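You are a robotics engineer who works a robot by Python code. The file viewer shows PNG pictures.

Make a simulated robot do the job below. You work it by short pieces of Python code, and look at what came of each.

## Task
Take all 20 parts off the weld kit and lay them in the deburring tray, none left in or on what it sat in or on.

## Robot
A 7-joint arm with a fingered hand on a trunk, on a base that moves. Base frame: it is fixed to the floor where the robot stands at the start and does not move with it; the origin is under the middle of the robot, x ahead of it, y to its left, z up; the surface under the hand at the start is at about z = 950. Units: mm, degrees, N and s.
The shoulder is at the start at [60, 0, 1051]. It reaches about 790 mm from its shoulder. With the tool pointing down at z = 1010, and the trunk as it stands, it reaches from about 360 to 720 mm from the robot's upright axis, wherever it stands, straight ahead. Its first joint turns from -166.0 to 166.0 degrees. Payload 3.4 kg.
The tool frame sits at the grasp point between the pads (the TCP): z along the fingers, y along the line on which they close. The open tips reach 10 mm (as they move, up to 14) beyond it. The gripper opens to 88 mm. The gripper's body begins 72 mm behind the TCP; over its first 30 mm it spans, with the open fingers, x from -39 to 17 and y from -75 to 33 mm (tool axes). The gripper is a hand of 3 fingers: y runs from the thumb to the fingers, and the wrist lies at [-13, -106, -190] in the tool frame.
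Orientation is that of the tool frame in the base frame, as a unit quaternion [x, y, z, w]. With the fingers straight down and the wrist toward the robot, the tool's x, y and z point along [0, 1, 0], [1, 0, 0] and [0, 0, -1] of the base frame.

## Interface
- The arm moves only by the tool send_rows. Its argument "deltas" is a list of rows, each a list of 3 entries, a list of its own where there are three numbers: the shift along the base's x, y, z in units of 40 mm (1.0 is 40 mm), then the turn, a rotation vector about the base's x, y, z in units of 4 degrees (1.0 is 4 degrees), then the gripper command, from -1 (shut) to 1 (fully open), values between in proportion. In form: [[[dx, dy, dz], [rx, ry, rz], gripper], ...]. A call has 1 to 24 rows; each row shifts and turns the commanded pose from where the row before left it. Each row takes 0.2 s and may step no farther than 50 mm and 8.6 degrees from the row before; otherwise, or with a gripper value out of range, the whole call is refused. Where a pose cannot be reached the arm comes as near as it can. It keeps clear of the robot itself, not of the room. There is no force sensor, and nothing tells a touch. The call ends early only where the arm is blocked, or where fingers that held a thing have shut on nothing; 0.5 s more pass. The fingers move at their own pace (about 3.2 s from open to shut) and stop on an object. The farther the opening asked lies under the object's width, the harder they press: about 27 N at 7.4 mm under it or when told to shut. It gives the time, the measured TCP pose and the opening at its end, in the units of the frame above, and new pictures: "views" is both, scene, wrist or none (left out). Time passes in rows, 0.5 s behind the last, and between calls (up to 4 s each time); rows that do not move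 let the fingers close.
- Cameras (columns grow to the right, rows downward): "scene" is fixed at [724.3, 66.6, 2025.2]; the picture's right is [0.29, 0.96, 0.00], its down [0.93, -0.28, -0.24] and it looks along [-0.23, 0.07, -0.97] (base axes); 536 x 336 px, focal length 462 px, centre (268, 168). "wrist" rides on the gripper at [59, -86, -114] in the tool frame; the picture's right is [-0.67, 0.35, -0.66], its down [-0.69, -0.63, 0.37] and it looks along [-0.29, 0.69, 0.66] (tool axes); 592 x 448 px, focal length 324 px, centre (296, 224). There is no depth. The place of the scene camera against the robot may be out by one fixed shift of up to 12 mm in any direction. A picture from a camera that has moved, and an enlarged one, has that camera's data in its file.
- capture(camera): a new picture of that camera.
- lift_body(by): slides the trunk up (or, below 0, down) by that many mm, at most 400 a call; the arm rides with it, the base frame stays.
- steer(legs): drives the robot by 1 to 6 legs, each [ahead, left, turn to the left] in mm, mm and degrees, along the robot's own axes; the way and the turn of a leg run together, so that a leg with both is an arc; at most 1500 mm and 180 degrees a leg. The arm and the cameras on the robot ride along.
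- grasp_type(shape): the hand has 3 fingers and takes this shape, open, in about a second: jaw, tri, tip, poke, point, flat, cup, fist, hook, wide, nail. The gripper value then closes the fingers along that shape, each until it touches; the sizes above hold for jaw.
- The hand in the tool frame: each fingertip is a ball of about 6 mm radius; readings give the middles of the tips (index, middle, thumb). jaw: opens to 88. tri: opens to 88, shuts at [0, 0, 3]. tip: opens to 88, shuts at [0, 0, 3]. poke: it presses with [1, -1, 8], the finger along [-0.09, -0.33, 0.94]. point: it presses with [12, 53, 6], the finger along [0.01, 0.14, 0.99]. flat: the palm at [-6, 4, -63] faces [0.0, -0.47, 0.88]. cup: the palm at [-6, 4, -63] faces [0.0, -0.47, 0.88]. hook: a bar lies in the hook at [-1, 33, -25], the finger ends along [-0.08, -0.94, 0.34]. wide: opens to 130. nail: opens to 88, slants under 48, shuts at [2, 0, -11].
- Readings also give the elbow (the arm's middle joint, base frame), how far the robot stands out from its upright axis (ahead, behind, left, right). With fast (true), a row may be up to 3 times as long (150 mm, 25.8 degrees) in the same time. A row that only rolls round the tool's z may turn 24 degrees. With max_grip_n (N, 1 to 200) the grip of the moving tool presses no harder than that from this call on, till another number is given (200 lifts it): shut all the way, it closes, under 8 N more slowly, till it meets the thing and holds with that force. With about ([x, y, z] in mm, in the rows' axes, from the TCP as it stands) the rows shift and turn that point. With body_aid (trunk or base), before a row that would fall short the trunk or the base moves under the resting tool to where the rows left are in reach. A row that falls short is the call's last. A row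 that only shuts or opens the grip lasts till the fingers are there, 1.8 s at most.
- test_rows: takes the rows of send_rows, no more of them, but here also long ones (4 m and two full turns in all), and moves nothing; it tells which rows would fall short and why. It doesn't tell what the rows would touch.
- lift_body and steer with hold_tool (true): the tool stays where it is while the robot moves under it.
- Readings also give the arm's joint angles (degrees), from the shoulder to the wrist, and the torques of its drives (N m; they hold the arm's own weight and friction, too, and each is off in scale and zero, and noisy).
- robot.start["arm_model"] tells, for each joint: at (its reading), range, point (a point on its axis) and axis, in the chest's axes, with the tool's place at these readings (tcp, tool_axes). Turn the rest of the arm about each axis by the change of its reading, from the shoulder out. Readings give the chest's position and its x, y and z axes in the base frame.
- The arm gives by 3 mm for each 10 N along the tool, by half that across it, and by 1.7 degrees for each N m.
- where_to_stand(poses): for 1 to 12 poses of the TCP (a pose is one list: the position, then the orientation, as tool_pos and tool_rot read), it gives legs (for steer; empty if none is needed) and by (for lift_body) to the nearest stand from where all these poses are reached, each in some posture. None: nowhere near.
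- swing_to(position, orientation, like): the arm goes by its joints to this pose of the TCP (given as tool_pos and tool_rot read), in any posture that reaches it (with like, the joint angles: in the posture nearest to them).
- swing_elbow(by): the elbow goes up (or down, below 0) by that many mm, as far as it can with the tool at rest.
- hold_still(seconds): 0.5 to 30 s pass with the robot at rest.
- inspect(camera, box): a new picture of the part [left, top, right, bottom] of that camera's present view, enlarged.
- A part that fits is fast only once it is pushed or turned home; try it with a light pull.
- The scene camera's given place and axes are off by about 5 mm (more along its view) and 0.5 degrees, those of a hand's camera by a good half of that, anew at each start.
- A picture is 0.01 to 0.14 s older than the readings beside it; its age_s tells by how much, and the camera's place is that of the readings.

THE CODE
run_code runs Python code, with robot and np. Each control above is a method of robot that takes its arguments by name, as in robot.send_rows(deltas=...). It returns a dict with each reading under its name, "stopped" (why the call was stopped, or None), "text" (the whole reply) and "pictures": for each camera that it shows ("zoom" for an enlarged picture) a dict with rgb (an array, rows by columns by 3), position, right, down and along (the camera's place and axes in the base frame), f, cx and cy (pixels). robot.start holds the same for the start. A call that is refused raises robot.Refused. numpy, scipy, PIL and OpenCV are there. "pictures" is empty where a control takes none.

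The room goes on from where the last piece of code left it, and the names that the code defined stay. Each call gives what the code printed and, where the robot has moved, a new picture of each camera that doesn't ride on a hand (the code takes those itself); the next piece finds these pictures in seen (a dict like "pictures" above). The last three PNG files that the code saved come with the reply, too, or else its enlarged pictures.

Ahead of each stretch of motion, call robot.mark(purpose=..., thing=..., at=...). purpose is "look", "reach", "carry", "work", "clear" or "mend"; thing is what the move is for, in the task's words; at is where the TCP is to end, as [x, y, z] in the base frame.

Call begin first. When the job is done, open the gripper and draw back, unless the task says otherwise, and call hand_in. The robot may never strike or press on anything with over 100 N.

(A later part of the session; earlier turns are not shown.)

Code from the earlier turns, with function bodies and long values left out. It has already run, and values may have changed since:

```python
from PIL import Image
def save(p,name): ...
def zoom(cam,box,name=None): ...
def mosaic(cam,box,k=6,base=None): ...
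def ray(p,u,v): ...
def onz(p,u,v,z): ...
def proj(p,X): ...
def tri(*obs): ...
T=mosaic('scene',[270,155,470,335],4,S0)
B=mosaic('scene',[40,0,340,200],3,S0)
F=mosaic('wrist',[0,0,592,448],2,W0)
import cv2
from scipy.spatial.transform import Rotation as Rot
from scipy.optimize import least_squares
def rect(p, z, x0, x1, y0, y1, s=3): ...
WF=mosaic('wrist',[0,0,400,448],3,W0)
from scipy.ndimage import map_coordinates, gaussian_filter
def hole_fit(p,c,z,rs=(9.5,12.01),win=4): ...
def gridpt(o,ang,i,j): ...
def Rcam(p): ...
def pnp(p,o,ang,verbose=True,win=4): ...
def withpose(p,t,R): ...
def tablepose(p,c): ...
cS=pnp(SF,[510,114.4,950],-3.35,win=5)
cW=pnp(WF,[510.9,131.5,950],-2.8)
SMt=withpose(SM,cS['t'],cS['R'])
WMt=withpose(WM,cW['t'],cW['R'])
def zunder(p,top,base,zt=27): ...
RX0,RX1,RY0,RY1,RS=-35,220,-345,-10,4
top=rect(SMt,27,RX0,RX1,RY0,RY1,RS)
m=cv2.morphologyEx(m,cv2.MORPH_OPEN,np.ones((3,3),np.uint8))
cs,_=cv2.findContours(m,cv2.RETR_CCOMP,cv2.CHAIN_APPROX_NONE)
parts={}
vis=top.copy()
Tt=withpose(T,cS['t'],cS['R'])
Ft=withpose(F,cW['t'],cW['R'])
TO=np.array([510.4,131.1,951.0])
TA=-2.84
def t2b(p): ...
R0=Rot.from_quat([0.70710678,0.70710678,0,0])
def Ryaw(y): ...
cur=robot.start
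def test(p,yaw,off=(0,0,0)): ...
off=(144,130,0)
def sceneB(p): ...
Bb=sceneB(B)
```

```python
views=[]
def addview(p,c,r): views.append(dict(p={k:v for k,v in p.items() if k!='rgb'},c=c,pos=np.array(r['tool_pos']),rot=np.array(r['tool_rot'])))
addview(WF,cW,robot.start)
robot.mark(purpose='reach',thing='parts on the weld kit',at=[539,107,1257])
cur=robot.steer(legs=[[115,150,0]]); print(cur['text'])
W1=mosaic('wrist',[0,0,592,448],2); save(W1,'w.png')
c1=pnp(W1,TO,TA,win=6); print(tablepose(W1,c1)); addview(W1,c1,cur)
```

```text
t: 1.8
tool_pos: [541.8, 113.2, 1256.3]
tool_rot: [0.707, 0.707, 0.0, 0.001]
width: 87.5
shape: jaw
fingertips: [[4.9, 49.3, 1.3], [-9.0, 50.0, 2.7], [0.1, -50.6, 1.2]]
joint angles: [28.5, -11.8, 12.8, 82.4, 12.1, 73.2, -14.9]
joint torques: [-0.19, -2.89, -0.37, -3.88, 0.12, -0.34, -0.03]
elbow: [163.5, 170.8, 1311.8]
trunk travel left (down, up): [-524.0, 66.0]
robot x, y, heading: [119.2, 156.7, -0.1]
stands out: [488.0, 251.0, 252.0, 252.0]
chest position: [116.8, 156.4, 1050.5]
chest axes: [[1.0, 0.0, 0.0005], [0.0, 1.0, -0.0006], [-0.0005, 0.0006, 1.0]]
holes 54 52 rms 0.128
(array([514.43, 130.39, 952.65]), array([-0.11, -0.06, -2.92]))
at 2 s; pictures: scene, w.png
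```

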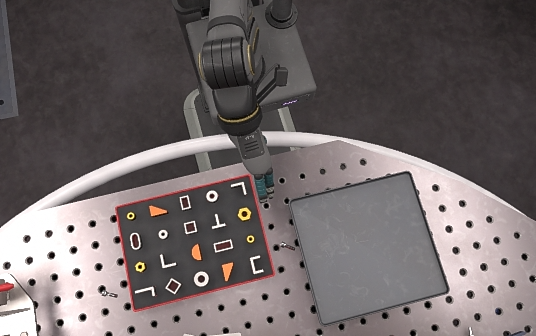

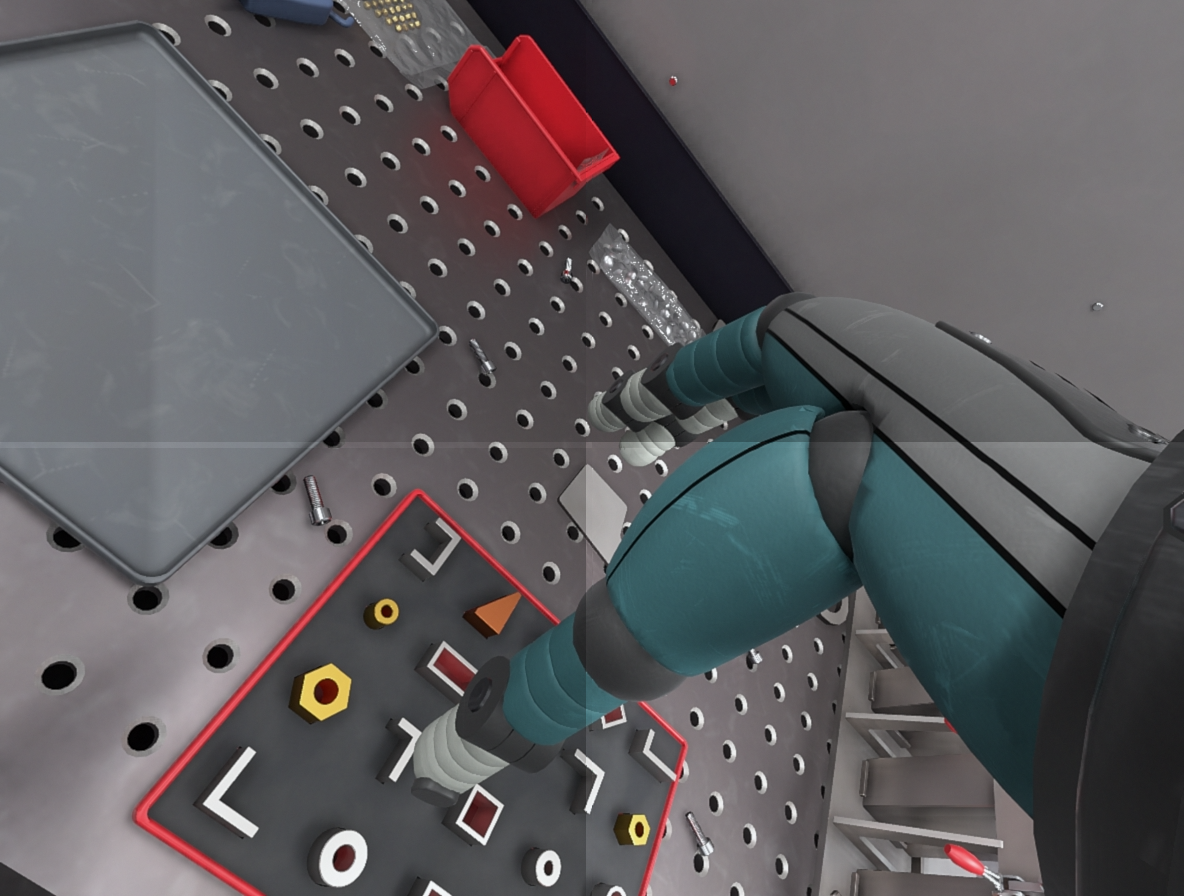

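```python
def tipsB(r): return np.array(r['tool_pos'])+Rot.from_quat(r['tool_rot']).apply(np.array(r['fingertips']))
def drawtips(p,r,name,rad=6,extra=None):
    im=np.ascontiguousarray(p['rgb']).astype('uint8').copy()
    for t in tipsB(r):
        uv=proj(p,t); rr=rad*p['f']/((t-p['position'])@p['along'])
        cv2.circle(im,(int(uv[0]*16),int(uv[1]*16)),int(rr*16),(0,255,0),1,cv2.LINE_AA,4)
    if extra is not None:
        for P in extra:
            cv2.polylines(im,[(proj(p,P)*16).astype('int32')],True,(255,0,255),1,cv2.LINE_AA,4)
    if name: Image.fromarray(im).save(name)
    return im
TO=np.array([514.4,130.4,952.0]); TA=-2.9
zs=sceneB(zoom('scene',[225,160,305,210])); 
big=dict(zs); big.update(rgb=cv2.resize(zs['rgb'].astype('uint8'),None,fx=2,fy=2,interpolation=cv2.INTER_CUBIC),f=zs['f']*2,cx=zs['cx']*2,cy=zs['cy']*2)
drawtips(big,cur,'a.png')
zw=zoom('wrist',[270,170,370,245]); drawtips(zw,cur,'b.png')
zw2=zoom('wrist',[180,340,280,415]); drawtips(zw2,cur,'c.png');
```

```text
at 2 s; pictures: a.png, b.png, c.png
```

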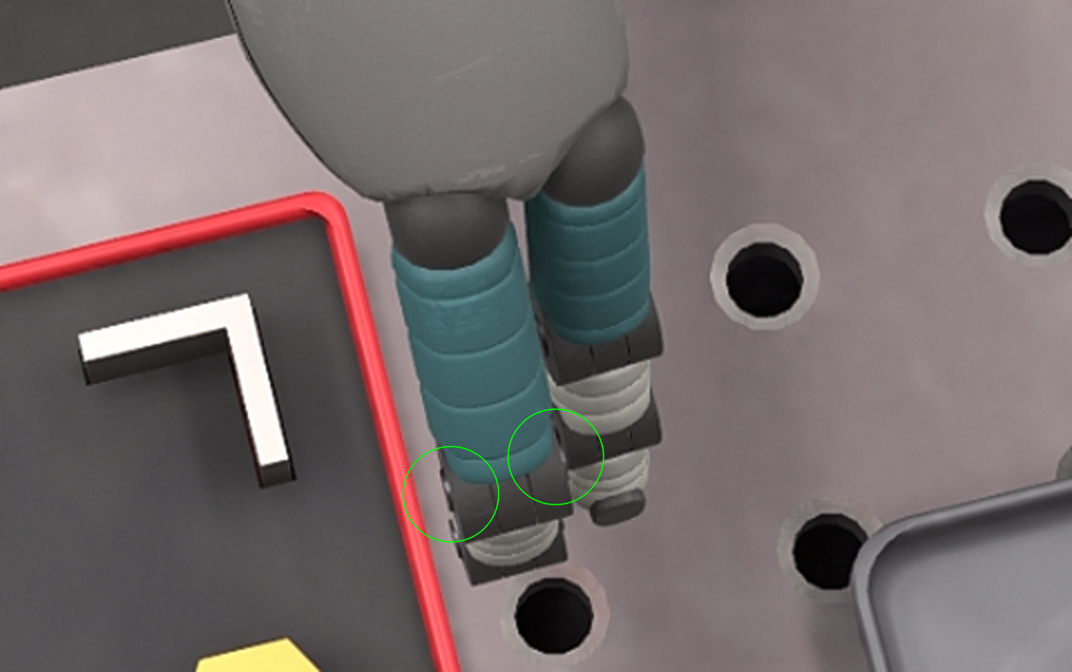

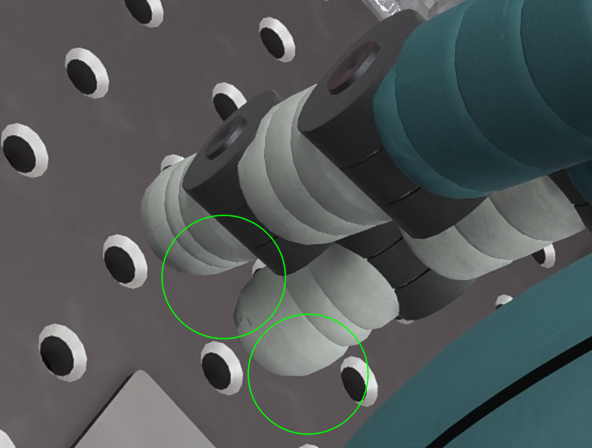

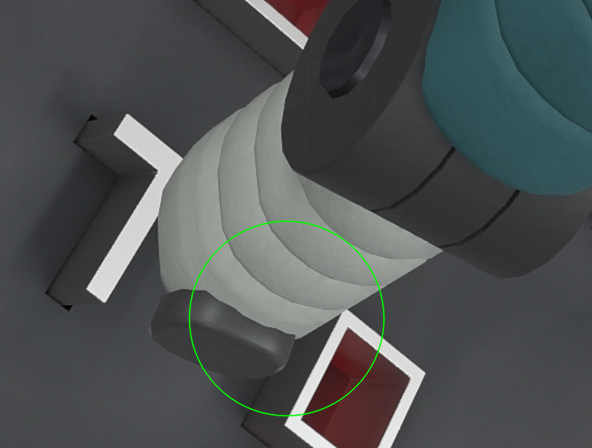

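```python
Rtool=Rot.from_quat(cur['tool_rot'])
he_t0=Rtool.inv().apply(W1['position']-np.array(cur['tool_pos'])); he_R0=Rtool.inv()*Rot.from_matrix(Rcam(W1))
def nuv(p,u,v): return np.array([(u-p['cx'])/p['f'],(v-p['cy'])/p['f']])
ft=np.array(cur['fingertips'])
tipW=[(ft[0],nuv(zw,201,215),0.7),(ft[1],nuv(zw,297,318),0.7),(ft[2],nuv(zw2,250,255),1.5)]
tipS=[(tipsB(cur)[0],nuv(big,604,478),0.7)]
views=views[1:]
def solve(verbose=True):
    global TO,TA,HE_t,HE_R
    def res(x,det=False):
        ht=he_t0+x[:3]; hR=Rot.from_rotvec(x[3:6],degrees=True)*he_R0; o=x[6:9]; Rz=Rot.from_euler('z',x[9],degrees=True)
        r=[x[:3]/3.5,x[3:6]/0.35]; D=[]
        for v in views:
            R=Rot.from_matrix(Rcam(v['p']))*he_R0.inv()
            e=v['pos']+R.apply(ht)-(o+Rz.apply(v['c']['t'])); a=((R*hR)*(Rz*Rot.from_matrix(v['c']['R'])).inv()).as_rotvec(degrees=True)
            r+=[e/0.7,a/0.15]; D.append((e,a))
        for t,u,s in tipW:
            d=hR.inv().apply(t-ht); r.append((d[:2]-u*d[2])/s); D.append(r[-1]*s)
        for t,u,s in tipS:
            d=(Rz.inv().apply(t-o)-cS['t'])@cS['R']; r.append((d[:2]-u*d[2])/s); D.append(r[-1]*s)
        return D if det else np.concatenate(r)
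    s=least_squares(res,np.r_[np.zeros(6),TO,TA]); x=s.x
    TO=x[6:9].copy();TA=x[9];HE_t=he_t0+x[:3];HE_R=Rot.from_rotvec(x[3:6],degrees=True)*he_R0
    if verbose:
        print(x,'sd',np.sqrt(np.diag(np.linalg.inv(s.jac.T@s.jac))))
        for d in res(x,True): print('  ',d)
solve()
print(tri((withpose(big,cS['t'],cS['R']),(604,478)),(withpose(zw,c1['t'],c1['R']),(201,215))))
```

```text
[ -4.8   -2.85   0.71   0.04   0.1    0.17 510.53 125.9  951.86  -3.14] sd [0.92 0.79 0.94 0.14 0.13 0.32 0.61 0.71 1.13 0.35]
   (array([ 0.45,  0.26, -0.06]), array([-0.  , -0.02,  0.05]))
   [0.46 0.3 ]
   [-0.61 -0.15]
   [ 0.75 -1.71]
   [-0.37 -0.36]
(array([ 81.12,  -3.26, 302.43]), [array([-0.06, -0.2 , -0.  ]), array([0.06, 0.2 , 0.  ])])
at 2 s; pictures: none, as the robot has not moved
```

```python
def b2t(p): return Rot.from_euler('z',-TA,degrees=True).apply(np.array(p,float)-TO)
def gv(w): return float(np.clip(w/44-1,-1,1))
# grasp: point (table frame), yaw, width, TCP shift along tool x
G={(0,0):((7.25,-304.25),-10,15,1.5),(0,1):((8.8,-248.5),-9,19,1.0),(0,2):((5.4,-179.6),1,30,2),(0,3):((4.25,-116.9),1,25,1.5),(0,4):((4.5,-42.2),91,5,0),
(1,0):((65.25,-303.5),1,37.5,1.5),(1,1):((64.4,-240.9),1,19.5,1.5),(1,2):((63.4,-178.5),1,25,1.5),(1,3):((62.6,-116.0),1,30,0),(1,4):((61.5,-53.6),1,26.4,1.8),
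(2,0):((123.4,-302.5),-29,18.7,1.5),(2,1):((135.0,-239),1,5,0),(2,2):((121.25,-177.5),91,18,0.5),(2,3):((120.4,-115.25),1,20,1),(2,4):((119.5,-52.5),1,15,1.5),
(3,0):((173.9,-302),1,5,0),(3,1):((180.4,-239.1),-44,24.7,1.5),(3,2):((179.4,-176.5),1,31,1.5),(3,3):((172.3,-116.8),70,19,1),(3,4):((177.6,-52.5),1,36,1.5)}
NAME={(0,0):'small brass bush',(0,1):'copper wedge',(0,2):'rectangular tube',(0,3):'round spacer',(0,4):'angle',(1,0):'oval tube',(1,1):'small spacer',(1,2):'square tube',(1,3):'tee',(1,4):'big hex nut',(2,0):'small hex nut',(2,1):'angle',(2,2):'copper half-round',(2,3):'long rectangular tube',(2,4):'small brass bush',(3,0):'long angle',(3,1):'square tube',(3,2):'big round spacer',(3,3):'copper wedge',(3,4):'channel'}
def gxy(k):
    g,y,w,s=G[k]; a=np.radians(y); return np.array(g)+s*np.array([-np.sin(a),np.cos(a)])+0.4*np.array([np.cos(a),np.sin(a)])
cmd=dict(p=np.array(cur['tool_pos']),R=Rot.from_quat(cur['tool_rot']),w=88)
def mkrows(seq):
    # seq: list of (base pos, table yaw, opening)
    p,R=cmd['p'],cmd['R']; rows=[]
    for q,y,w in seq:
        Rn=Ryaw(y+TA) if not isinstance(y,Rot) else y
        d=(q-p); rv=(Rn*R.inv()).as_rotvec(degrees=True)
        assert np.linalg.norm(d)<50 and np.linalg.norm(rv)<8.6,(d,rv)
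        rows.append([np.round(d/40,5).tolist(),np.round(rv/4,5).tolist(),gv(w)]); p,R=q,Rn
    return rows,dict(p=np.array(p),R=R,w=w)
def send(seq,**kw):
    global cur
    rows,new=mkrows(seq); assert len(rows)<=24,len(rows)
    t=robot.test_rows(deltas=rows)['text']
    assert t.startswith('every row'),t
    cur=robot.send_rows(deltas=rows,**kw); cmd.update(new)
    print('t',cur['t'],'rows',len(rows),'err',np.array(cur['tool_pos'])-cmd['p'],(Rot.from_quat(cur['tool_rot'])*cmd['R'].inv()).as_rotvec(degrees=True),'w',cur['width'],cur['fingertips'],cur['stopped'])
    assert cur['stopped'] is None,cur['text']
def wristT(p):
    # wrist picture posed in the table frame, from the readings and the fitted mount
    R=Rot.from_matrix(Rcam(p))*he_R0.inv(); pos=p['position']-R.apply(he_t0)+R.apply(HE_t)
    return withpose(p,b2t(pos),(Rot.from_euler('z',-TA,degrees=True)*R*HE_R).as_matrix())
def overlay(p,name,ks=None,pose=None):
    q=wristT(p) if pose is None else withpose(p,pose['t'],pose['R'])
    r=dict(cur); r['tool_pos']=b2t(cur['tool_pos']); r['tool_rot']=(Rot.from_euler('z',-TA,degrees=True)*Rot.from_quat(cur['tool_rot'])).as_quat()
    return drawtips(q,r,name,extra=[np.c_[parts[k],np.full(len(parts[k]),27)] for k in (ks or [])])
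k=(1,4); p1=t2b([*gxy(k),62]); p0=cmd['p'].copy()
s=np.linspace(0,1,10)[1:]; s=s*s*(3-2*s)
robot.mark(purpose='reach',thing='part: '+NAME[k],at=t2b([*gxy(k),27]).tolist())
send([(np.r_[p0[:2]+(p1-p0)[:2]*(1-(1-u)**2),p0[2]+(p1-p0)[2]*u],-TA+(G[k][1]+TA)*u,G[k][2]+14) for u in s])
print(cur['text'])
W2=mosaic('wrist',[0,0,592,448],2); c2=pnp(W2,TO+[4,4,0],TA,win=6)
overlay(W2,'w.png',[(1,4),(2,4),(3,4),(2,3)]);
```

```text
t 4.4 rows 9 err [-0.28 -1.6   1.64] [0.24 0.08 0.19] w 39.3 [[4.2, 26.5, 2.9], [-9.6, 26.0, 3.4], [0.0, -26.7, 3.4]] None
t: 4.4
tool_pos: [569.2, 69.2, 1015.5]
tool_rot: [0.719, 0.695, 0.001, -0.002]
width: 39.3
shape: jaw
fingertips: [[4.2, 26.5, 2.9], [-9.6, 26.0, 3.4], [0.0, -26.7, 3.4]]
joint angles: [25.6, -5.6, 7.0, 122.2, 22.1, 29.5, -32.5]
joint torques: [-0.13, -4.02, -0.07, -4.37, 0.1, -0.29, -0.01]
elbow: [189.7, 153.6, 1314.5]
joints allow a turn about the tool's z of: [0.0, -150.0]
trunk travel left (down, up): [-524.0, 66.0]
robot x, y, heading: [119.1, 156.6, -0.1]
stands out: [507.0, 251.0, 252.0, 252.0]
chest position: [116.7, 156.0, 1050.5]
chest axes: [[1.0, 0.0001, 0.0005], [-0.0001, 1.0, -0.0004], [-0.0005, 0.0004, 1.0]]
holes 12 11 rms 0.092
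at 4 s; pictures: scene, w.png
```

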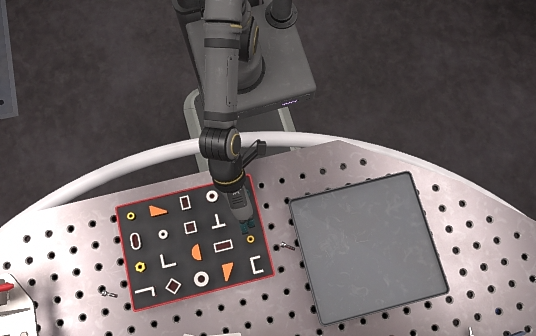

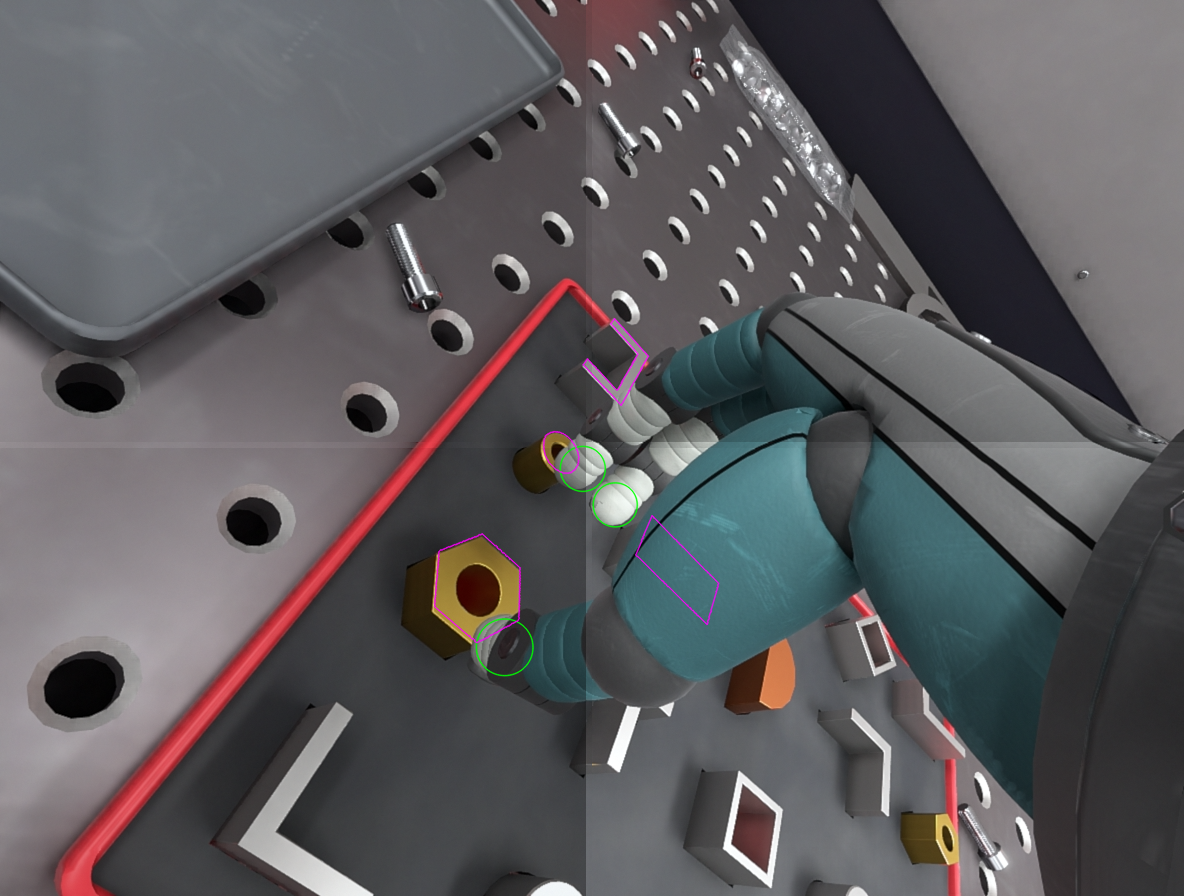

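```python
def addview2(p,c):
    R=Rot.from_matrix(Rcam(p))*he_R0.inv(); pos=p['position']-R.apply(he_t0)
    views.append(dict(p={k:v for k,v in p.items() if k!='rgb'},c=c,pos=pos,rot=R.as_quat())); print('pos now',pos,'cmd',cmd['p'])
addview2(W2,c2); solve()
ZG=24
k=(1,4)
send([(t2b([*gxy(k),z]),G[k][1],G[k][2]+14) for z in (48,34,26,ZG)])
zw=zoom('wrist',[170,170,390,370]); overlay(zw,'w.png',[k]);
```

```text
pos now [ 568.56   69.92 1015.34] cmd [ 569.48   70.8  1013.86]
[ -4.45  -2.13   0.93   0.1    0.07   0.35 510.33 126.01 951.52  -3.28] sd [0.85 0.69 0.85 0.1  0.1  0.31 0.59 0.69 0.96 0.32]
   (array([1.26, 0.36, 0.06]), array([-0.03,  0.04,  0.01]))
   (array([-0.97, -0.21, -0.1 ]), array([ 0.02, -0.07,  0.06]))
   [0.47 0.32]
   [-0.57 -0.12]
   [ 0.79 -1.21]
   [-0.22 -0.24]
t 5.7 rows 4 err [ 1.86 -2.56  0.68] [ 0.24  0.08 -0.15] w 39.3 [[4.2, 26.5, 2.9], [-9.6, 26.0, 3.4], [0.0, -26.7, 3.4]] None
at 6 s; pictures: scene, w.png
```

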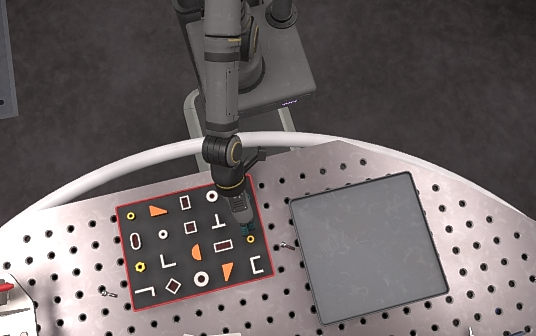

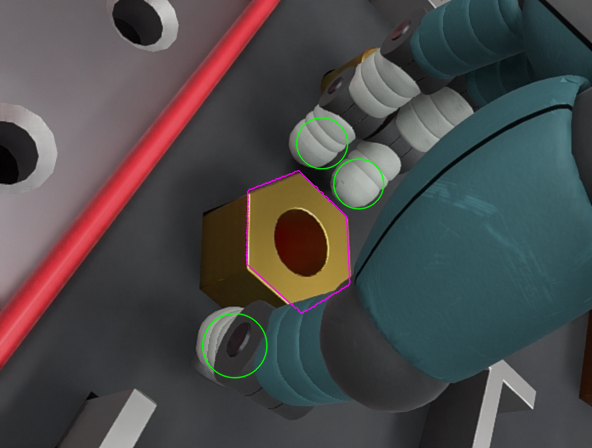

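```python
LOG=[]
def measure(k=2,show=True):
    global WL,cL
    WL=mosaic('wrist',[0,0,592,448],k) if k>1 else robot.capture(camera='wrist')['pictures']['wrist']
    q=wristT(WL); cL=pnp(q,[0,0,0],0,win=2.8,verbose=show)
    if cL is None: print('no pnp'); return None
    R=Rot.from_matrix(cL['R'])*HE_R.inv(); t=cL['t']-R.apply(HE_t)
    Rr=Rot.from_matrix(Rcam(WL))*he_R0.inv(); pos=WL['position']-Rr.apply(he_t0)
    a=(Rot.from_euler('z',TA,degrees=True)*R*cmd['R'].inv()).as_rotvec(degrees=True)
    LOG.append((t,b2t(cmd['p']),b2t(pos),b2t(cur['tool_pos']),len(cL['P'])))
    if show: print('cam',t,'cam-cmd',t-b2t(cmd['p']),'cam-read',t-b2t(pos),t-b2t(cur['tool_pos']),'rot',a)
    return t
measure(); print(gxy((1,4)))
R=Rot.from_matrix(c2['R'])*HE_R.inv(); print(c2['t']-R.apply(HE_t)-b2t(p1))
R=Rot.from_matrix(c1['R'])*HE_R.inv(); print(c1['t']-R.apply(HE_t)-b2t(p0))
print(cur['text'])
print(robot.test_rows(deltas=[[[0,0,0],[0,0,0],0]])['text'], tipsB(cur))
```

```text
holes 6 6 rms 0.083
cam [ 63.32 -53.09  25.05] cam-cmd [ 1.45 -1.3   1.05] cam-read [-0.29  0.89  1.54] [-0.55  1.15  0.38] rot [ 0.5   0.28 -0.16]
[ 61.87 -51.79]
[-0.08 -0.79  1.5 ]
[-1.17 -0.37 -0.02]
t: 5.7
tool_pos: [571.0, 68.2, 976.2]
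tool_rot: [0.722, 0.692, 0.001, -0.002]
width: 39.3
shape: jaw
fingertips: [[4.2, 26.5, 2.9], [-9.6, 26.0, 3.4], [0.0, -26.7, 3.4]]
joint angles: [24.6, -1.6, 6.4, 125.8, 26.7, 22.1, -37.6]
joint torques: [-0.26, -3.89, 0.02, -3.94, 0.13, -0.37, -0.04]
elbow: [206.7, 146.8, 1311.3]
joints allow a turn about the tool's z of: [0.0, -180.0]
trunk travel left (down, up): [-524.0, 66.0]
robot x, y, heading: [119.1, 156.6, -0.1]
stands out: [508.0, 251.0, 252.0, 252.0]
chest position: [116.8, 156.0, 1050.5]
chest axes: [[1.0, 0.0001, 0.0005], [-0.0001, 1.0, -0.0004], [-0.0005, 0.0004, 1.0]]
every row is in reach
fingertips at the last pose, as now bent (base frame): [[596.0, 73.0, 973.0], [595.0, 59.0, 973.0], [543.0, 70.0, 973.0]] [[597.65  71.28 973.28]
 [596.56  57.52 972.72]
 [544.32  69.35 972.84]]
at 6 s; pictures: scene, 123_zoom.png, 124_zoom.png, 125_zoom.png
```

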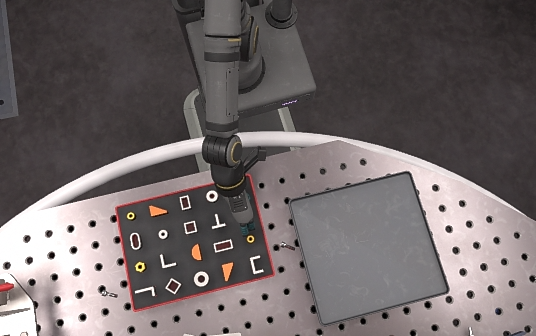

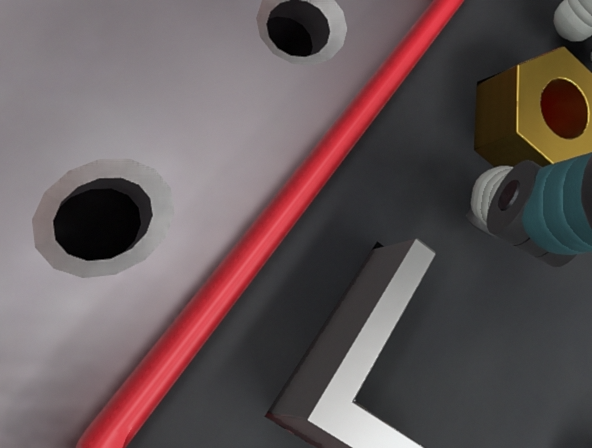

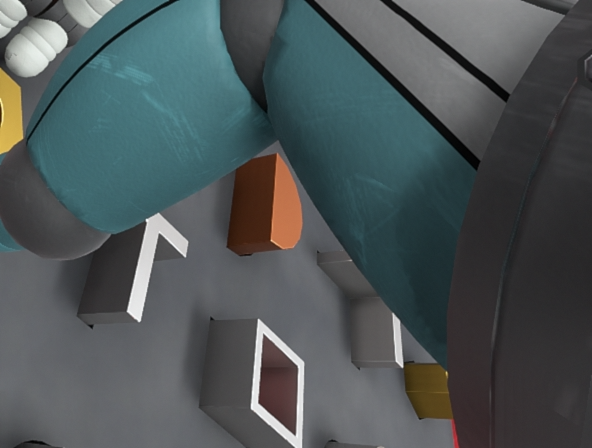

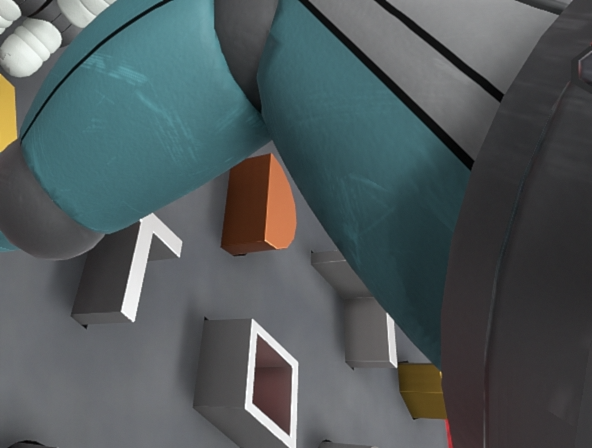

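```python
import re,ast
def sync(apply=True,n=5):
    E=[]
    for s in (np.arange(n)+.5)/n:
        t=robot.test_rows(deltas=[[[s/40]*3,[0,0,0],gv(cmd['w'])]])['text']
        E.append(np.array(ast.literal_eval(re.search(r'\[\[.*\]\]',t).group(0)))-s-cmd['R'].apply(np.array(cur['fingertips'])))
    p=np.mean(E,axis=(0,1)); d=p-cmd['p']
    if apply: cmd['p']=p
    return d
print(sync(False))
def reach(pts):
    p,R=cmd['p'],cmd['R'];rows=[]
    for q,y in pts:
        q=t2b(q);Rn=Ryaw(y+TA);rows.append([((q-p)/40).tolist(),((Rn*R.inv()).as_rotvec(degrees=True)/4).tolist(),0]);p,R=q,Rn
    return robot.test_rows(deltas=rows)['text'].split('\n')[0][:200]
for x in (92,146,200,254):
    for y in (96,149,202,255,308):
        print(x,y,[yw for yw in (-44,-20,1,15,30,45,70,91) if reach([((62,-52,72),1),((x,y,66),yw),((x,y,24),yw)]).startswith('every')])
for k in G: print(k,reach([((62,-52,72),1),((*gxy(k),70),G[k][1]),((*gxy(k),24),G[k][1])]))
```

```text
[ 0.11 -0.92  1.01]
92 96 [-44, -20, 1, 15, 30, 45, 70, 91]
92 149 [-44, -20, 1, 15, 30, 45, 70, 91]
92 202 [-44, -20, 1, 15, 30, 45, 70, 91]
92 255 [-44, -20, 1, 15, 30, 45, 70, 91]
92 308 [-44, -20, 1, 15, 30, 45, 70, 91]
146 96 [-44, -20, 1, 15, 30, 45, 70, 91]
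146 149 [-44, -20, 1, 15, 30, 45, 70, 91]
146 202 [-44, -20, 1, 15, 30, 45, 70, 91]
146 255 [-44, -20, 1, 15, 30, 45, 70, 91]
146 308 [-44, -20, 1, 15, 30, 45, 70, 91]
200 96 [-44, -20, 1, 15, 30, 45, 70, 91]
200 149 [-44, -20, 1, 15, 30, 45, 70, 91]
200 202 [-44, -20, 1, 15, 30, 45, 70]
200 255 [-44, -20, 1, 15, 30, 45, 70]
200 308 [-20, 1, 15, 30, 45, 70]
254 96 [-44, -20, 1, 15, 30, 45]
254 149 [-44, -20, 1, 15, 30, 45]
254 202 [-20, 1, 15, 30, 45]
254 255 [-20, 1, 15, 30, 45]
254 308 [15, 30]
(0, 0) every row is in reach
(0, 1) every row is in reach
(0, 2) every row is in reach
(0, 3) every row is in reach
(0, 4) every row is in reach
(1, 0) every row is in reach
(1, 1) every row is in reach
(1, 2) every row is in reach
(1, 3) every row is in reach
(1, 4) every row is in reach
(2, 0) every row is in reach
(2, 1) every row is in reach
(2, 2) every row is in reach
(2, 3) every row is in reach
(2, 4) every row is in reach
(3, 0) every row is in reach
(3, 1) every row is in reach
(3, 2) every row is in reach
(3, 3) every row is in reach
(3, 4) every row is in reach
at 6 s; pictures: scene
```

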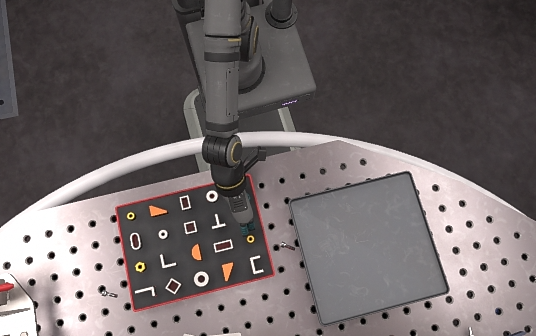

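```python
sync()
def hp(a):
    a=a.astype(float).mean(2); return gaussian_filter(a,1.5)-gaussian_filter(a,8)
wa=withpose(W2,c2['t'],c2['R']); wb=withpose(W1,c1['t'],c1['R'])
for z in np.arange(0,7,1.):
    A=hp(rect(Tt,z,80,200,75,135,3));B_=hp(rect(wa,z,80,200,75,135,3));C_=hp(rect(wb,z,80,200,75,135,3))
    f=lambda a,b:np.corrcoef(np.clip(a,-2,2).ravel(),np.clip(b,-2,2).ravel())[0,1].round(3)
    print(z,f(A,B_),f(A,C_),f(B_,C_))
k=(1,4); y=G[k][1]; wc=G[k][2]-9
send([(t2b([*gxy(k),ZG]),y,wc)]*3,max_grip_n=18)
robot.mark(purpose='carry',thing='part: '+NAME[k],at=t2b([252,302,ZG]).tolist())
assert abs(cur['width']-G[k][2])<5
a=overlay(zoom('wrist',[170,190,370,340]),None)
send([(t2b([*gxy(k),z]),y,wc) for z in (ZG+4,ZG+13,ZG+28,ZG+42)])
zw=zoom('wrist',[170,190,370,340]); b=overlay(zw,None)
Image.fromarray(np.hstack([a,b])).save('w.png')
```

```text
0.0 0.036 0.332 0.136
1.0 0.116 0.458 0.207
2.0 0.289 0.559 0.293
3.0 0.515 0.603 0.375
4.0 0.586 0.574 0.428
5.0 0.384 0.49 0.417
6.0 0.16 0.378 0.342
t 6.8 rows 3 err [ 0.16 -1.26  0.38] [ 0.16 -0.   -0.15] w 25.1 [[3.7, 17.0, 3.0], [-9.1, 17.8, 3.6], [-0.1, -17.6, 2.3]] None
t 8.2 rows 4 err [ 1.56  0.54 -0.12] [ 0.24  0.08 -0.15] w 21.5 [[6.3, 16.7, 3.1], [-9.1, 17.8, 3.6], [0.5, -17.2, 1.4]] None
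at 8 s; pictures: scene, w.png
```

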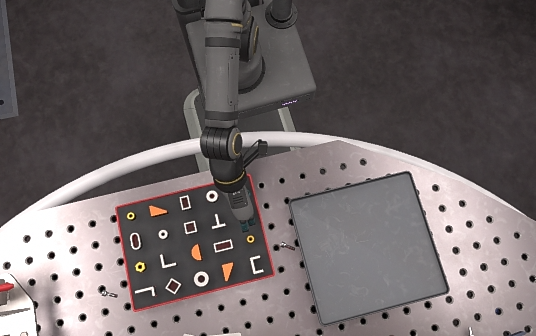

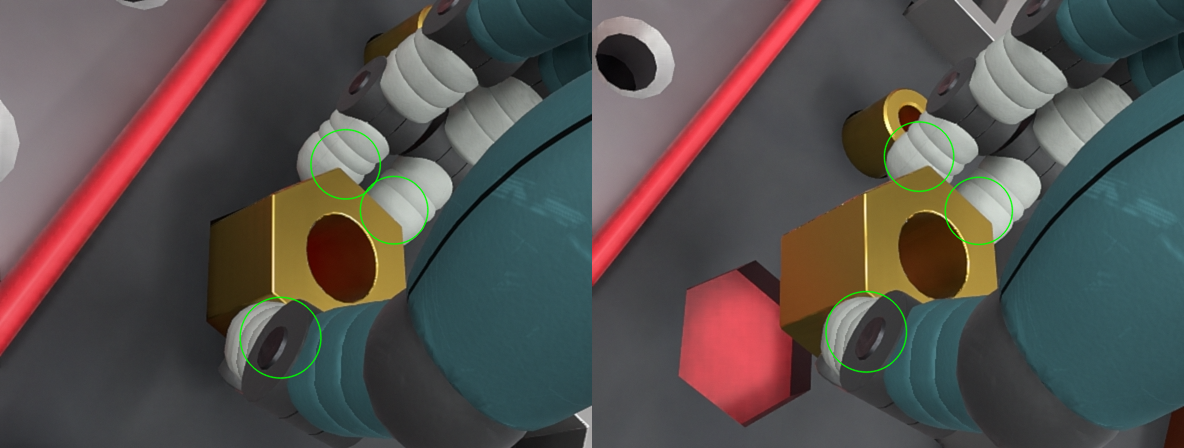

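```python
q=wristT(zw); tz=b2t(q['position']*0+cur['tool_pos'])[2]
def edge_len(p,top,base,zt):
    X=onz(p,*top,zt); zs=np.arange(zt-40,zt,.1)
    uv=proj(p,np.stack([np.full_like(zs,X[0]),np.full_like(zs,X[1]),zs],-1)); e=np.linalg.norm(uv-base,axis=1)
    return X,zt-zs[e.argmin()],e.min()
print(tz,edge_len(q,(274,193),(190,236),tz+2),edge_len(q,(274,292),(188,327),tz+2))
```

```text
65.87643895146823 (array([ 62.34, -38.21,  67.88]), np.float64(24.699999999999783), np.float64(0.8367299934994199)) (array([ 49.05, -46.38,  67.88]), np.float64(24.299999999999777), np.float64(0.19926018572859447))
at 8 s; pictures: none, as the robot has not moved
```

```python
def prog(D,dy,ramp_in=(.06,.3,.66,.92),ramp_out=(.92,.66,.3,.06),vmax=47.5,amax=8.2):
    for n in range(0,30):
        v=np.array(list(ramp_in)+[1]*n+list(ramp_out))
        if D*v.max()/v.sum()<=vmax and abs(dy)*v.max()/v.sum()<=amax: return np.cumsum(v)/v.sum()
def curyaw(): return ((cmd['R']*R0.inv()).as_rotvec(degrees=True)[2]-TA)
def arc(B,zB,yB,w0,w1,up,down,nu,nd,top):
    # up/down: absolute heights of the first/last rows; nu/nd: rows without sideways motion
    A=b2t(cmd['p']); yA=curyaw(); B=np.array(B,float)
    u=np.r_[np.zeros(nu),prog(np.linalg.norm(B-A[:2]),yB-yA),np.ones(nd)]
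    z=np.full(len(u),float(top)); z[:len(up)]=up; z[-len(down):]=np.minimum(z[-len(down):],zB+np.array(down))
    return [(t2b([*(A[:2]+(B-A[:2])*a),h]),yA+(yB-yA)*a,w0 if i<nu+1 else w1) for i,(a,h) in enumerate(zip(u,z))]
XS=(92,145,198,252); YS=(94,146,198,250,302)
def rot2(a): a=np.radians(a); return np.array([[np.cos(a),-np.sin(a)],[np.sin(a),np.cos(a)]])
def placeTCP(k,slot,yaw):
    P=(parts[k]-gxy(k))@rot2(yaw-G[k][1]).T; c=(P.min(0)+P.max(0))/2
    t=np.array(slot)-c; return t,P+t
PLAN=[((1,4),(3,4),20),((3,4),(2,4),1),((2,4),(1,4),1),((2,3),(0,4),1),
((0,3),(3,3),10),((1,3),(2,3),1),((1,2),(1,3),1),((0,4),(0,3),91),
((2,2),(1,2),91),((3,3),(2,2),60),((3,2),(3,2),1),((1,1),(0,2),1),
((0,2),(3,1),1),((2,1),(2,1),1),((1,0),(1,1),1),((3,0),(0,1),1),
((3,1),(2,0),-30),((2,0),(3,0),-20),((0,1),(1,0),-9),((0,0),(0,0),-10)]
PL={k:((XS[s[0]],YS[s[1]]),y) for k,s,y in PLAN}; ORDER=[k for k,_,_ in PLAN]
assert len(set(ORDER))==20 and len({s for _,s,_ in PLAN})==20
from scipy.spatial.distance import cdist
def fingers(t,yaw,w):
    h=w/2+8; return t+np.array([[h,5],[h,-9.5],[-h,0]])@rot2(yaw).T
done=[]
for i,k in enumerate(ORDER):
    t,P=placeTCP(k,*PL[k]); rest=[parts[j] for j in ORDER[i+1:]]
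    print(k,'kit finger gap',round(cdist(fingers(gxy(k),G[k][1],G[k][2]+14),np.vstack(rest)).min()-8,1) if rest else '-',
      'tray finger gap/part gap',(round(cdist(fingers(t,PL[k][1],G[k][2]+11),np.vstack(done)).min()-8,1),round(cdist(P,np.vstack(done)).min(),1)) if done else '-','rim',(fingers(t,PL[k][1],G[k][2]+11).min(0)-8-[55,59]).min().round(1))
    done.append(P)
k=(1,4); t,P=placeTCP(k,*PL[k])
robot.mark(purpose='carry',thing='part: '+NAME[k],at=t2b([*t,25.3]).tolist())
send(arc(t,25.3,PL[k][1],wc,wc,[70,73],[47,40,28,14,4,0],0,2,74))
zw=zoom('wrist',[170,190,370,340]); overlay(zw,'w.png');
```

```text
(1, 4) kit finger gap 9.9 tray finger gap/part gap - rim 163.7
(3, 4) kit finger gap 10.1 tray finger gap/part gap (np.float64(0.2), np.float64(21.4)) rim 103.9
(2, 4) kit finger gap 29.5 tray finger gap/part gap (np.float64(5.7), np.float64(27.6)) rim 61.4
(2, 3) kit finger gap 6.9 tray finger gap/part gap (np.float64(14.3), np.float64(35.9)) rim 5.9
(0, 3) kit finger gap 8.4 tray finger gap/part gap (np.float64(25.3), np.float64(25.3)) rim 163.4
(1, 3) kit finger gap 36.9 tray finger gap/part gap (np.float64(5.3), np.float64(26.6)) rim 106.9
(1, 2) kit finger gap 4.8 tray finger gap/part gap (np.float64(4.6), np.float64(26.0)) rim 56.4
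(0, 4) kit finger gap 102.5 tray finger gap/part gap (np.float64(-4.5), np.float64(17.5)) rim 25.1
(2, 2) kit finger gap 18.6 tray finger gap/part gap (np.float64(8.8), np.float64(31.0)) rim 76.1
(3, 3) kit finger gap 17.4 tray finger gap/part gap (np.float64(9.8), np.float64(20.2)) rim 110.5
(3, 2) kit finger gap 40.6 tray finger gap/part gap (np.float64(5.9), np.float64(22.4)) rim 123.5
(1, 1) kit finger gap 10.3 tray finger gap/part gap (np.float64(4.1), np.float64(26.9)) rim 6.2
(0, 2) kit finger gap 33.8 tray finger gap/part gap (np.float64(29.2), np.float64(26.5)) rim 72.0
(2, 1) kit finger gap 3.9 tray finger gap/part gap (np.float64(2.6), np.float64(22.9)) rim 70.9
(1, 0) kit finger gap 6.8 tray finger gap/part gap (np.float64(-1.6), np.float64(21.6)) rim 50.1
(3, 0) kit finger gap 14.9 tray finger gap/part gap (np.float64(17.8), np.float64(22.3)) rim 6.2
(3, 1) kit finger gap 63.8 tray finger gap/part gap (np.float64(15.9), np.float64(20.5)) rim 7.0
(2, 0) kit finger gap 81.5 tray finger gap/part gap (np.float64(9.7), np.float64(27.6)) rim 11.6
(0, 1) kit finger gap 34.4 tray finger gap/part gap (np.float64(2.1), np.float64(24.5)) rim 8.4
(0, 0) kit finger gap - tray finger gap/part gap (np.float64(13.8), np.float64(25.1)) rim 9.0
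t 12.3 rows 15 err [-0.95 -0.91  0.78] [-0.25  0.04  0.11] w 22.1 [[4.4, 17.2, 3.5], [-8.4, 16.6, 2.7], [0.7, -16.7, 2.2]] None
at 12 s; pictures: scene, w.png
```

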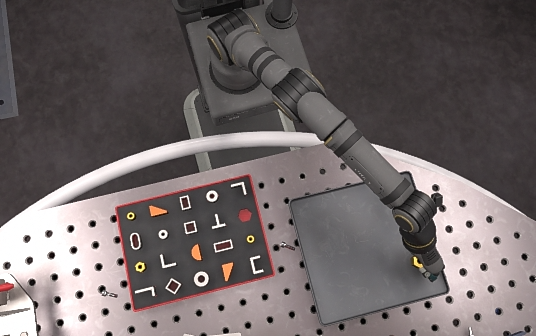

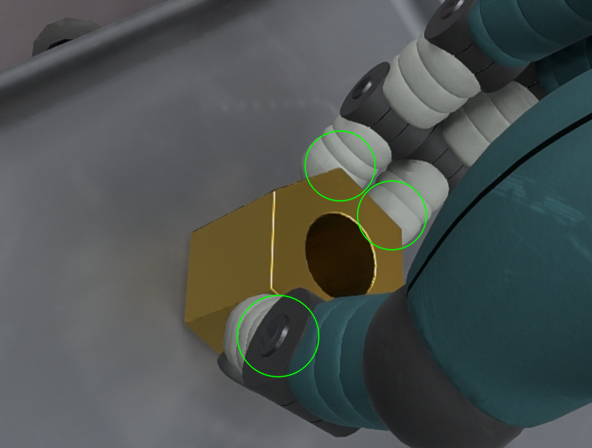

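```python
placed={(1,4):P}
def relayout():
    ks=[k for k in ORDER if k not in placed]
    base={k:placeTCP(k,(0,0),PL[k][1]) for k in ks}
    x0=np.array([PL[k][0] for k in ks],float); sh=b2t([178,156,0])[:2]
    def res(x,det=False):
        x=x.reshape(-1,2); r=[((x-x0)*.08).ravel()]; D=[p[::6] for p in placed.values()]; o=[]
        for k,s in zip(ks,x):
            t=base[k][0]+s;P=base[k][1][::6]+s; f=fingers(t,PL[k][1],G[k][2]+11)
            fg=np.array([cdist(f,d).min()-8 for d in D]); pg=np.array([cdist(P,d).min() for d in D])
            rim=np.r_[f.min(0)-8-[55,59],[330,344]-f.max(0)-8,P.min(0)-10-[55,59],[330,344]-P.max(0)-10]
            wr=np.linalg.norm(t+rot2(PL[k][1])@[-106,-13]-sh)
            r+=[np.maximum(0,7.5-fg),np.maximum(0,17-pg),np.maximum(0,4-rim),[max(0,wr-547)]]; D.append(P); o.append((k,s.round(),fg.min().round(1),pg.min().round(1),rim.min().round(1),wr.round()))
        return o if det else np.concatenate(r)
    x=least_squares(res,x0.ravel(),diff_step=1e-3,max_nfev=40).x
    for k,s in zip(ks,x.reshape(-1,2)): PL[k]=(tuple(s),PL[k][1])
    for o in res(x,True): print(*o)
relayout()
ZG=23.5; ZP=24.7
def release(k):
    robot.mark(purpose='clear',thing='part: '+NAME[k],at=(cmd['p']+[0,0,0]).tolist())
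    send([(cmd['p'],cmd['R'],G[k][2]+11)])
def goto(k):
    robot.mark(purpose='reach',thing='part: '+NAME[k],at=t2b([*gxy(k),ZG]).tolist())
    z=b2t(cmd['p'])[2]
    send(arc(gxy(k),ZG,G[k][1],cmd['w'],G[k][2]+14,[z+10,z+27,z+40],[44,38,26,13,4,0],1,2,70))
release((1,4))
a=overlay(zoom('wrist',[170,190,370,340]),None)
goto((3,4))
b=overlay(zoom('wrist',[170,190,370,340]),None,[(3,4)])
Image.fromarray(np.hstack([a,b])).save('w.png')
print(sync(False))
```

```text
(3, 4) [192. 305.] 7.3 27.9 18.0 504.0
(2, 4) [137. 302.] 7.4 29.3 24.3 459.0
(2, 3) [ 90. 307.] 7.4 29.7 3.9 425.0
(0, 3) [254. 250.] 26.6 25.7 40.9 528.0
(1, 3) [198. 250.] 7.5 29.0 68.8 482.0
(1, 2) [142. 249.] 7.5 28.6 53.6 433.0
(0, 4) [ 92. 244.] 7.4 22.9 12.6 464.0
(2, 2) [147. 198.] 8.1 30.6 64.1 501.0
(3, 3) [197. 197.] 11.2 18.4 105.1 491.0
(3, 2) [252. 198.] 7.5 23.1 40.0 511.0
(1, 1) [ 90. 198.] 7.5 22.2 4.3 363.0
(0, 2) [257. 146.] 30.7 27.3 36.4 500.0
(2, 1) [198. 142.] 7.4 26.4 58.1 454.0
(1, 0) [140. 150.] 7.4 29.6 45.0 389.0
(3, 0) [ 92. 146.] 12.2 22.0 6.2 335.0
(3, 1) [200.  94.] 12.1 17.0 6.6 454.0
(2, 0) [252.  94.] 7.6 25.6 11.5 494.0
(0, 1) [142.  94.] 7.5 28.2 7.3 381.0
(0, 0) [92. 94.] 11.0 25.5 9.0 332.0
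t 13.5 rows 1 err [-1.15 -1.11  0.28] [-0.25  0.04  0.11] w 36.5 [[4.5, 25.9, 2.9], [-9.0, 24.8, 3.0], [0.5, -25.4, 2.0]] None
t 17.5 rows 15 err [ 1.1  -1.42  1.48] [ 0.16 -0.17  0.01] w 48.5 [[5.1, 29.8, 3.0], [-9.3, 30.1, 2.9], [0.2, -31.6, 2.2]] None
[-0.17 -0.25 -0.22]
at 18 s; pictures: scene, w.png
```

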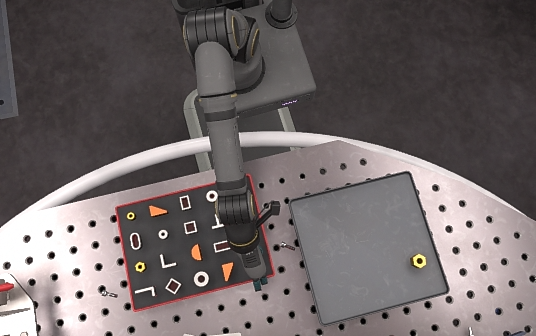

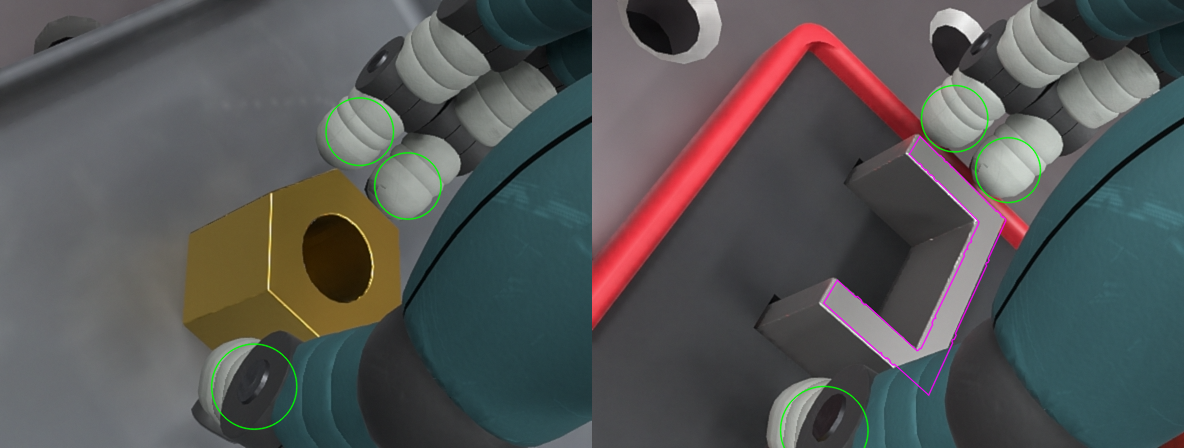

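```python
BOX=[170,190,370,340]; shots=[]
def shot(ks=None): shots.append(overlay(zoom('wrist',BOX),None,ks))
def show():
    global shots
    s=shots+[np.zeros_like(shots[0])]*(len(shots)%2)
    Image.fromarray(np.vstack([np.hstack(s[i:i+2]) for i in range(0,len(s),2)])).save('w.png'); shots=[]
def grip(k,n=15):
    send([(cmd['p'],cmd['R'],max(0,G[k][2]-9))],max_grip_n=n)
    assert -6<cur['width']-G[k][2]<4,'width'
def carry(k):
    t,P=placeTCP(k,*PL[k]); z=b2t(cmd['p'])[2]; zp=z+0.8; w0=cur['width']
    robot.mark(purpose='carry',thing='part: '+NAME[k],at=t2b([*t,zp]).tolist())
    send(arc(t,zp,PL[k][1],cmd['w'],cmd['w'],[z+4,z+14,z+29,z+41,z+48],[47,40,28,14,4,0],2,2,74))
    placed[k]=P
k=(3,4); grip(k); shot([k]); carry(k); shot(); show()
```

```text
t 18.9 rows 1 err [ 0.9  -1.22  1.18] [ 0.    0.   -0.15] w 32.0 [[5.7, 21.1, 3.0], [-8.9, 21.9, 3.2], [-0.7, -22.9, 1.5]] None
t 23.1 rows 16 err [ 0.44  0.13 -1.62] [0.   0.   0.01] w 30.7 [[5.7, 21.1, 3.0], [-8.9, 21.9, 3.2], [1.4, -22.2, 1.7]] None
at 23 s; pictures: scene, w.png
```

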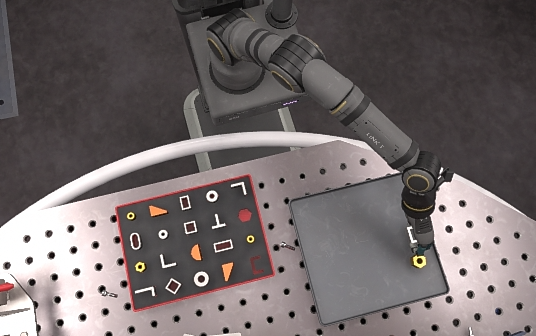

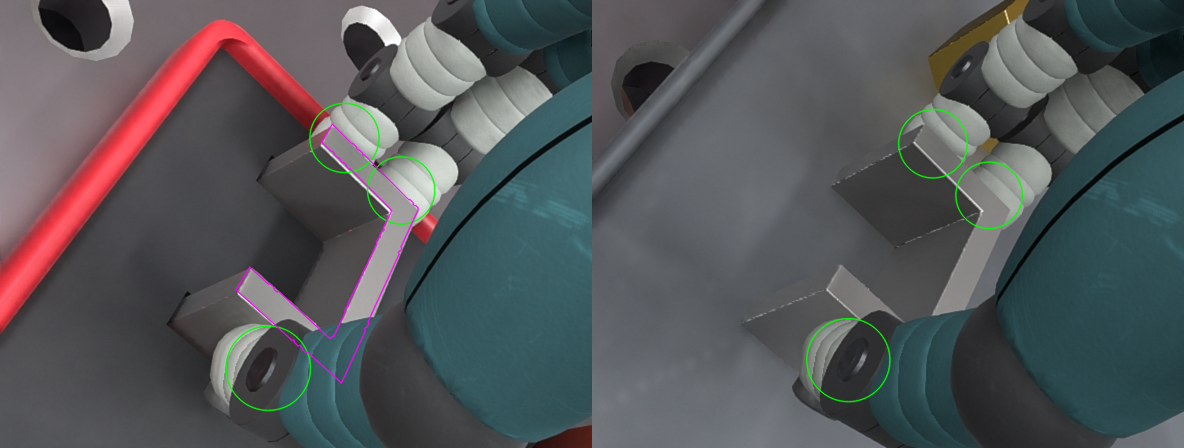

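```python
ZG=24
release((3,4)); shot()
k=(2,4); goto(k); shot([k]); grip(k); shot(); carry(k); shot(); show()
```

```text
t 24.3 rows 1 err [ 0.34  0.23 -1.32] [0.   0.   0.01] w 45.7 [[4.9, 28.7, 2.8], [-8.5, 28.9, 3.4], [0.3, -30.6, 2.7]] None
t 27.7 rows 15 err [ 0.2  -1.64  0.18] [0.08 0.08 0.01] w 29.4 [[4.8, 21.0, 2.4], [-8.8, 19.3, 3.5], [-0.5, -20.7, 1.7]] None
t 30.1 rows 1 err [0.4  0.46 0.28] [0.08 0.08 0.01] w 10.2 [[5.2, 8.5, 3.4], [-9.8, 10.4, 3.2], [0.2, -10.5, 2.1]] None
t 34.5 rows 16 err [ 1.31 -0.57  0.38] [0.08 0.08 0.01] w 10.9 [[6.1, 9.5, 3.7], [-9.8, 10.4, 3.2], [0.2, -10.5, 2.1]] None
at 34 s; pictures: scene, w.png
```

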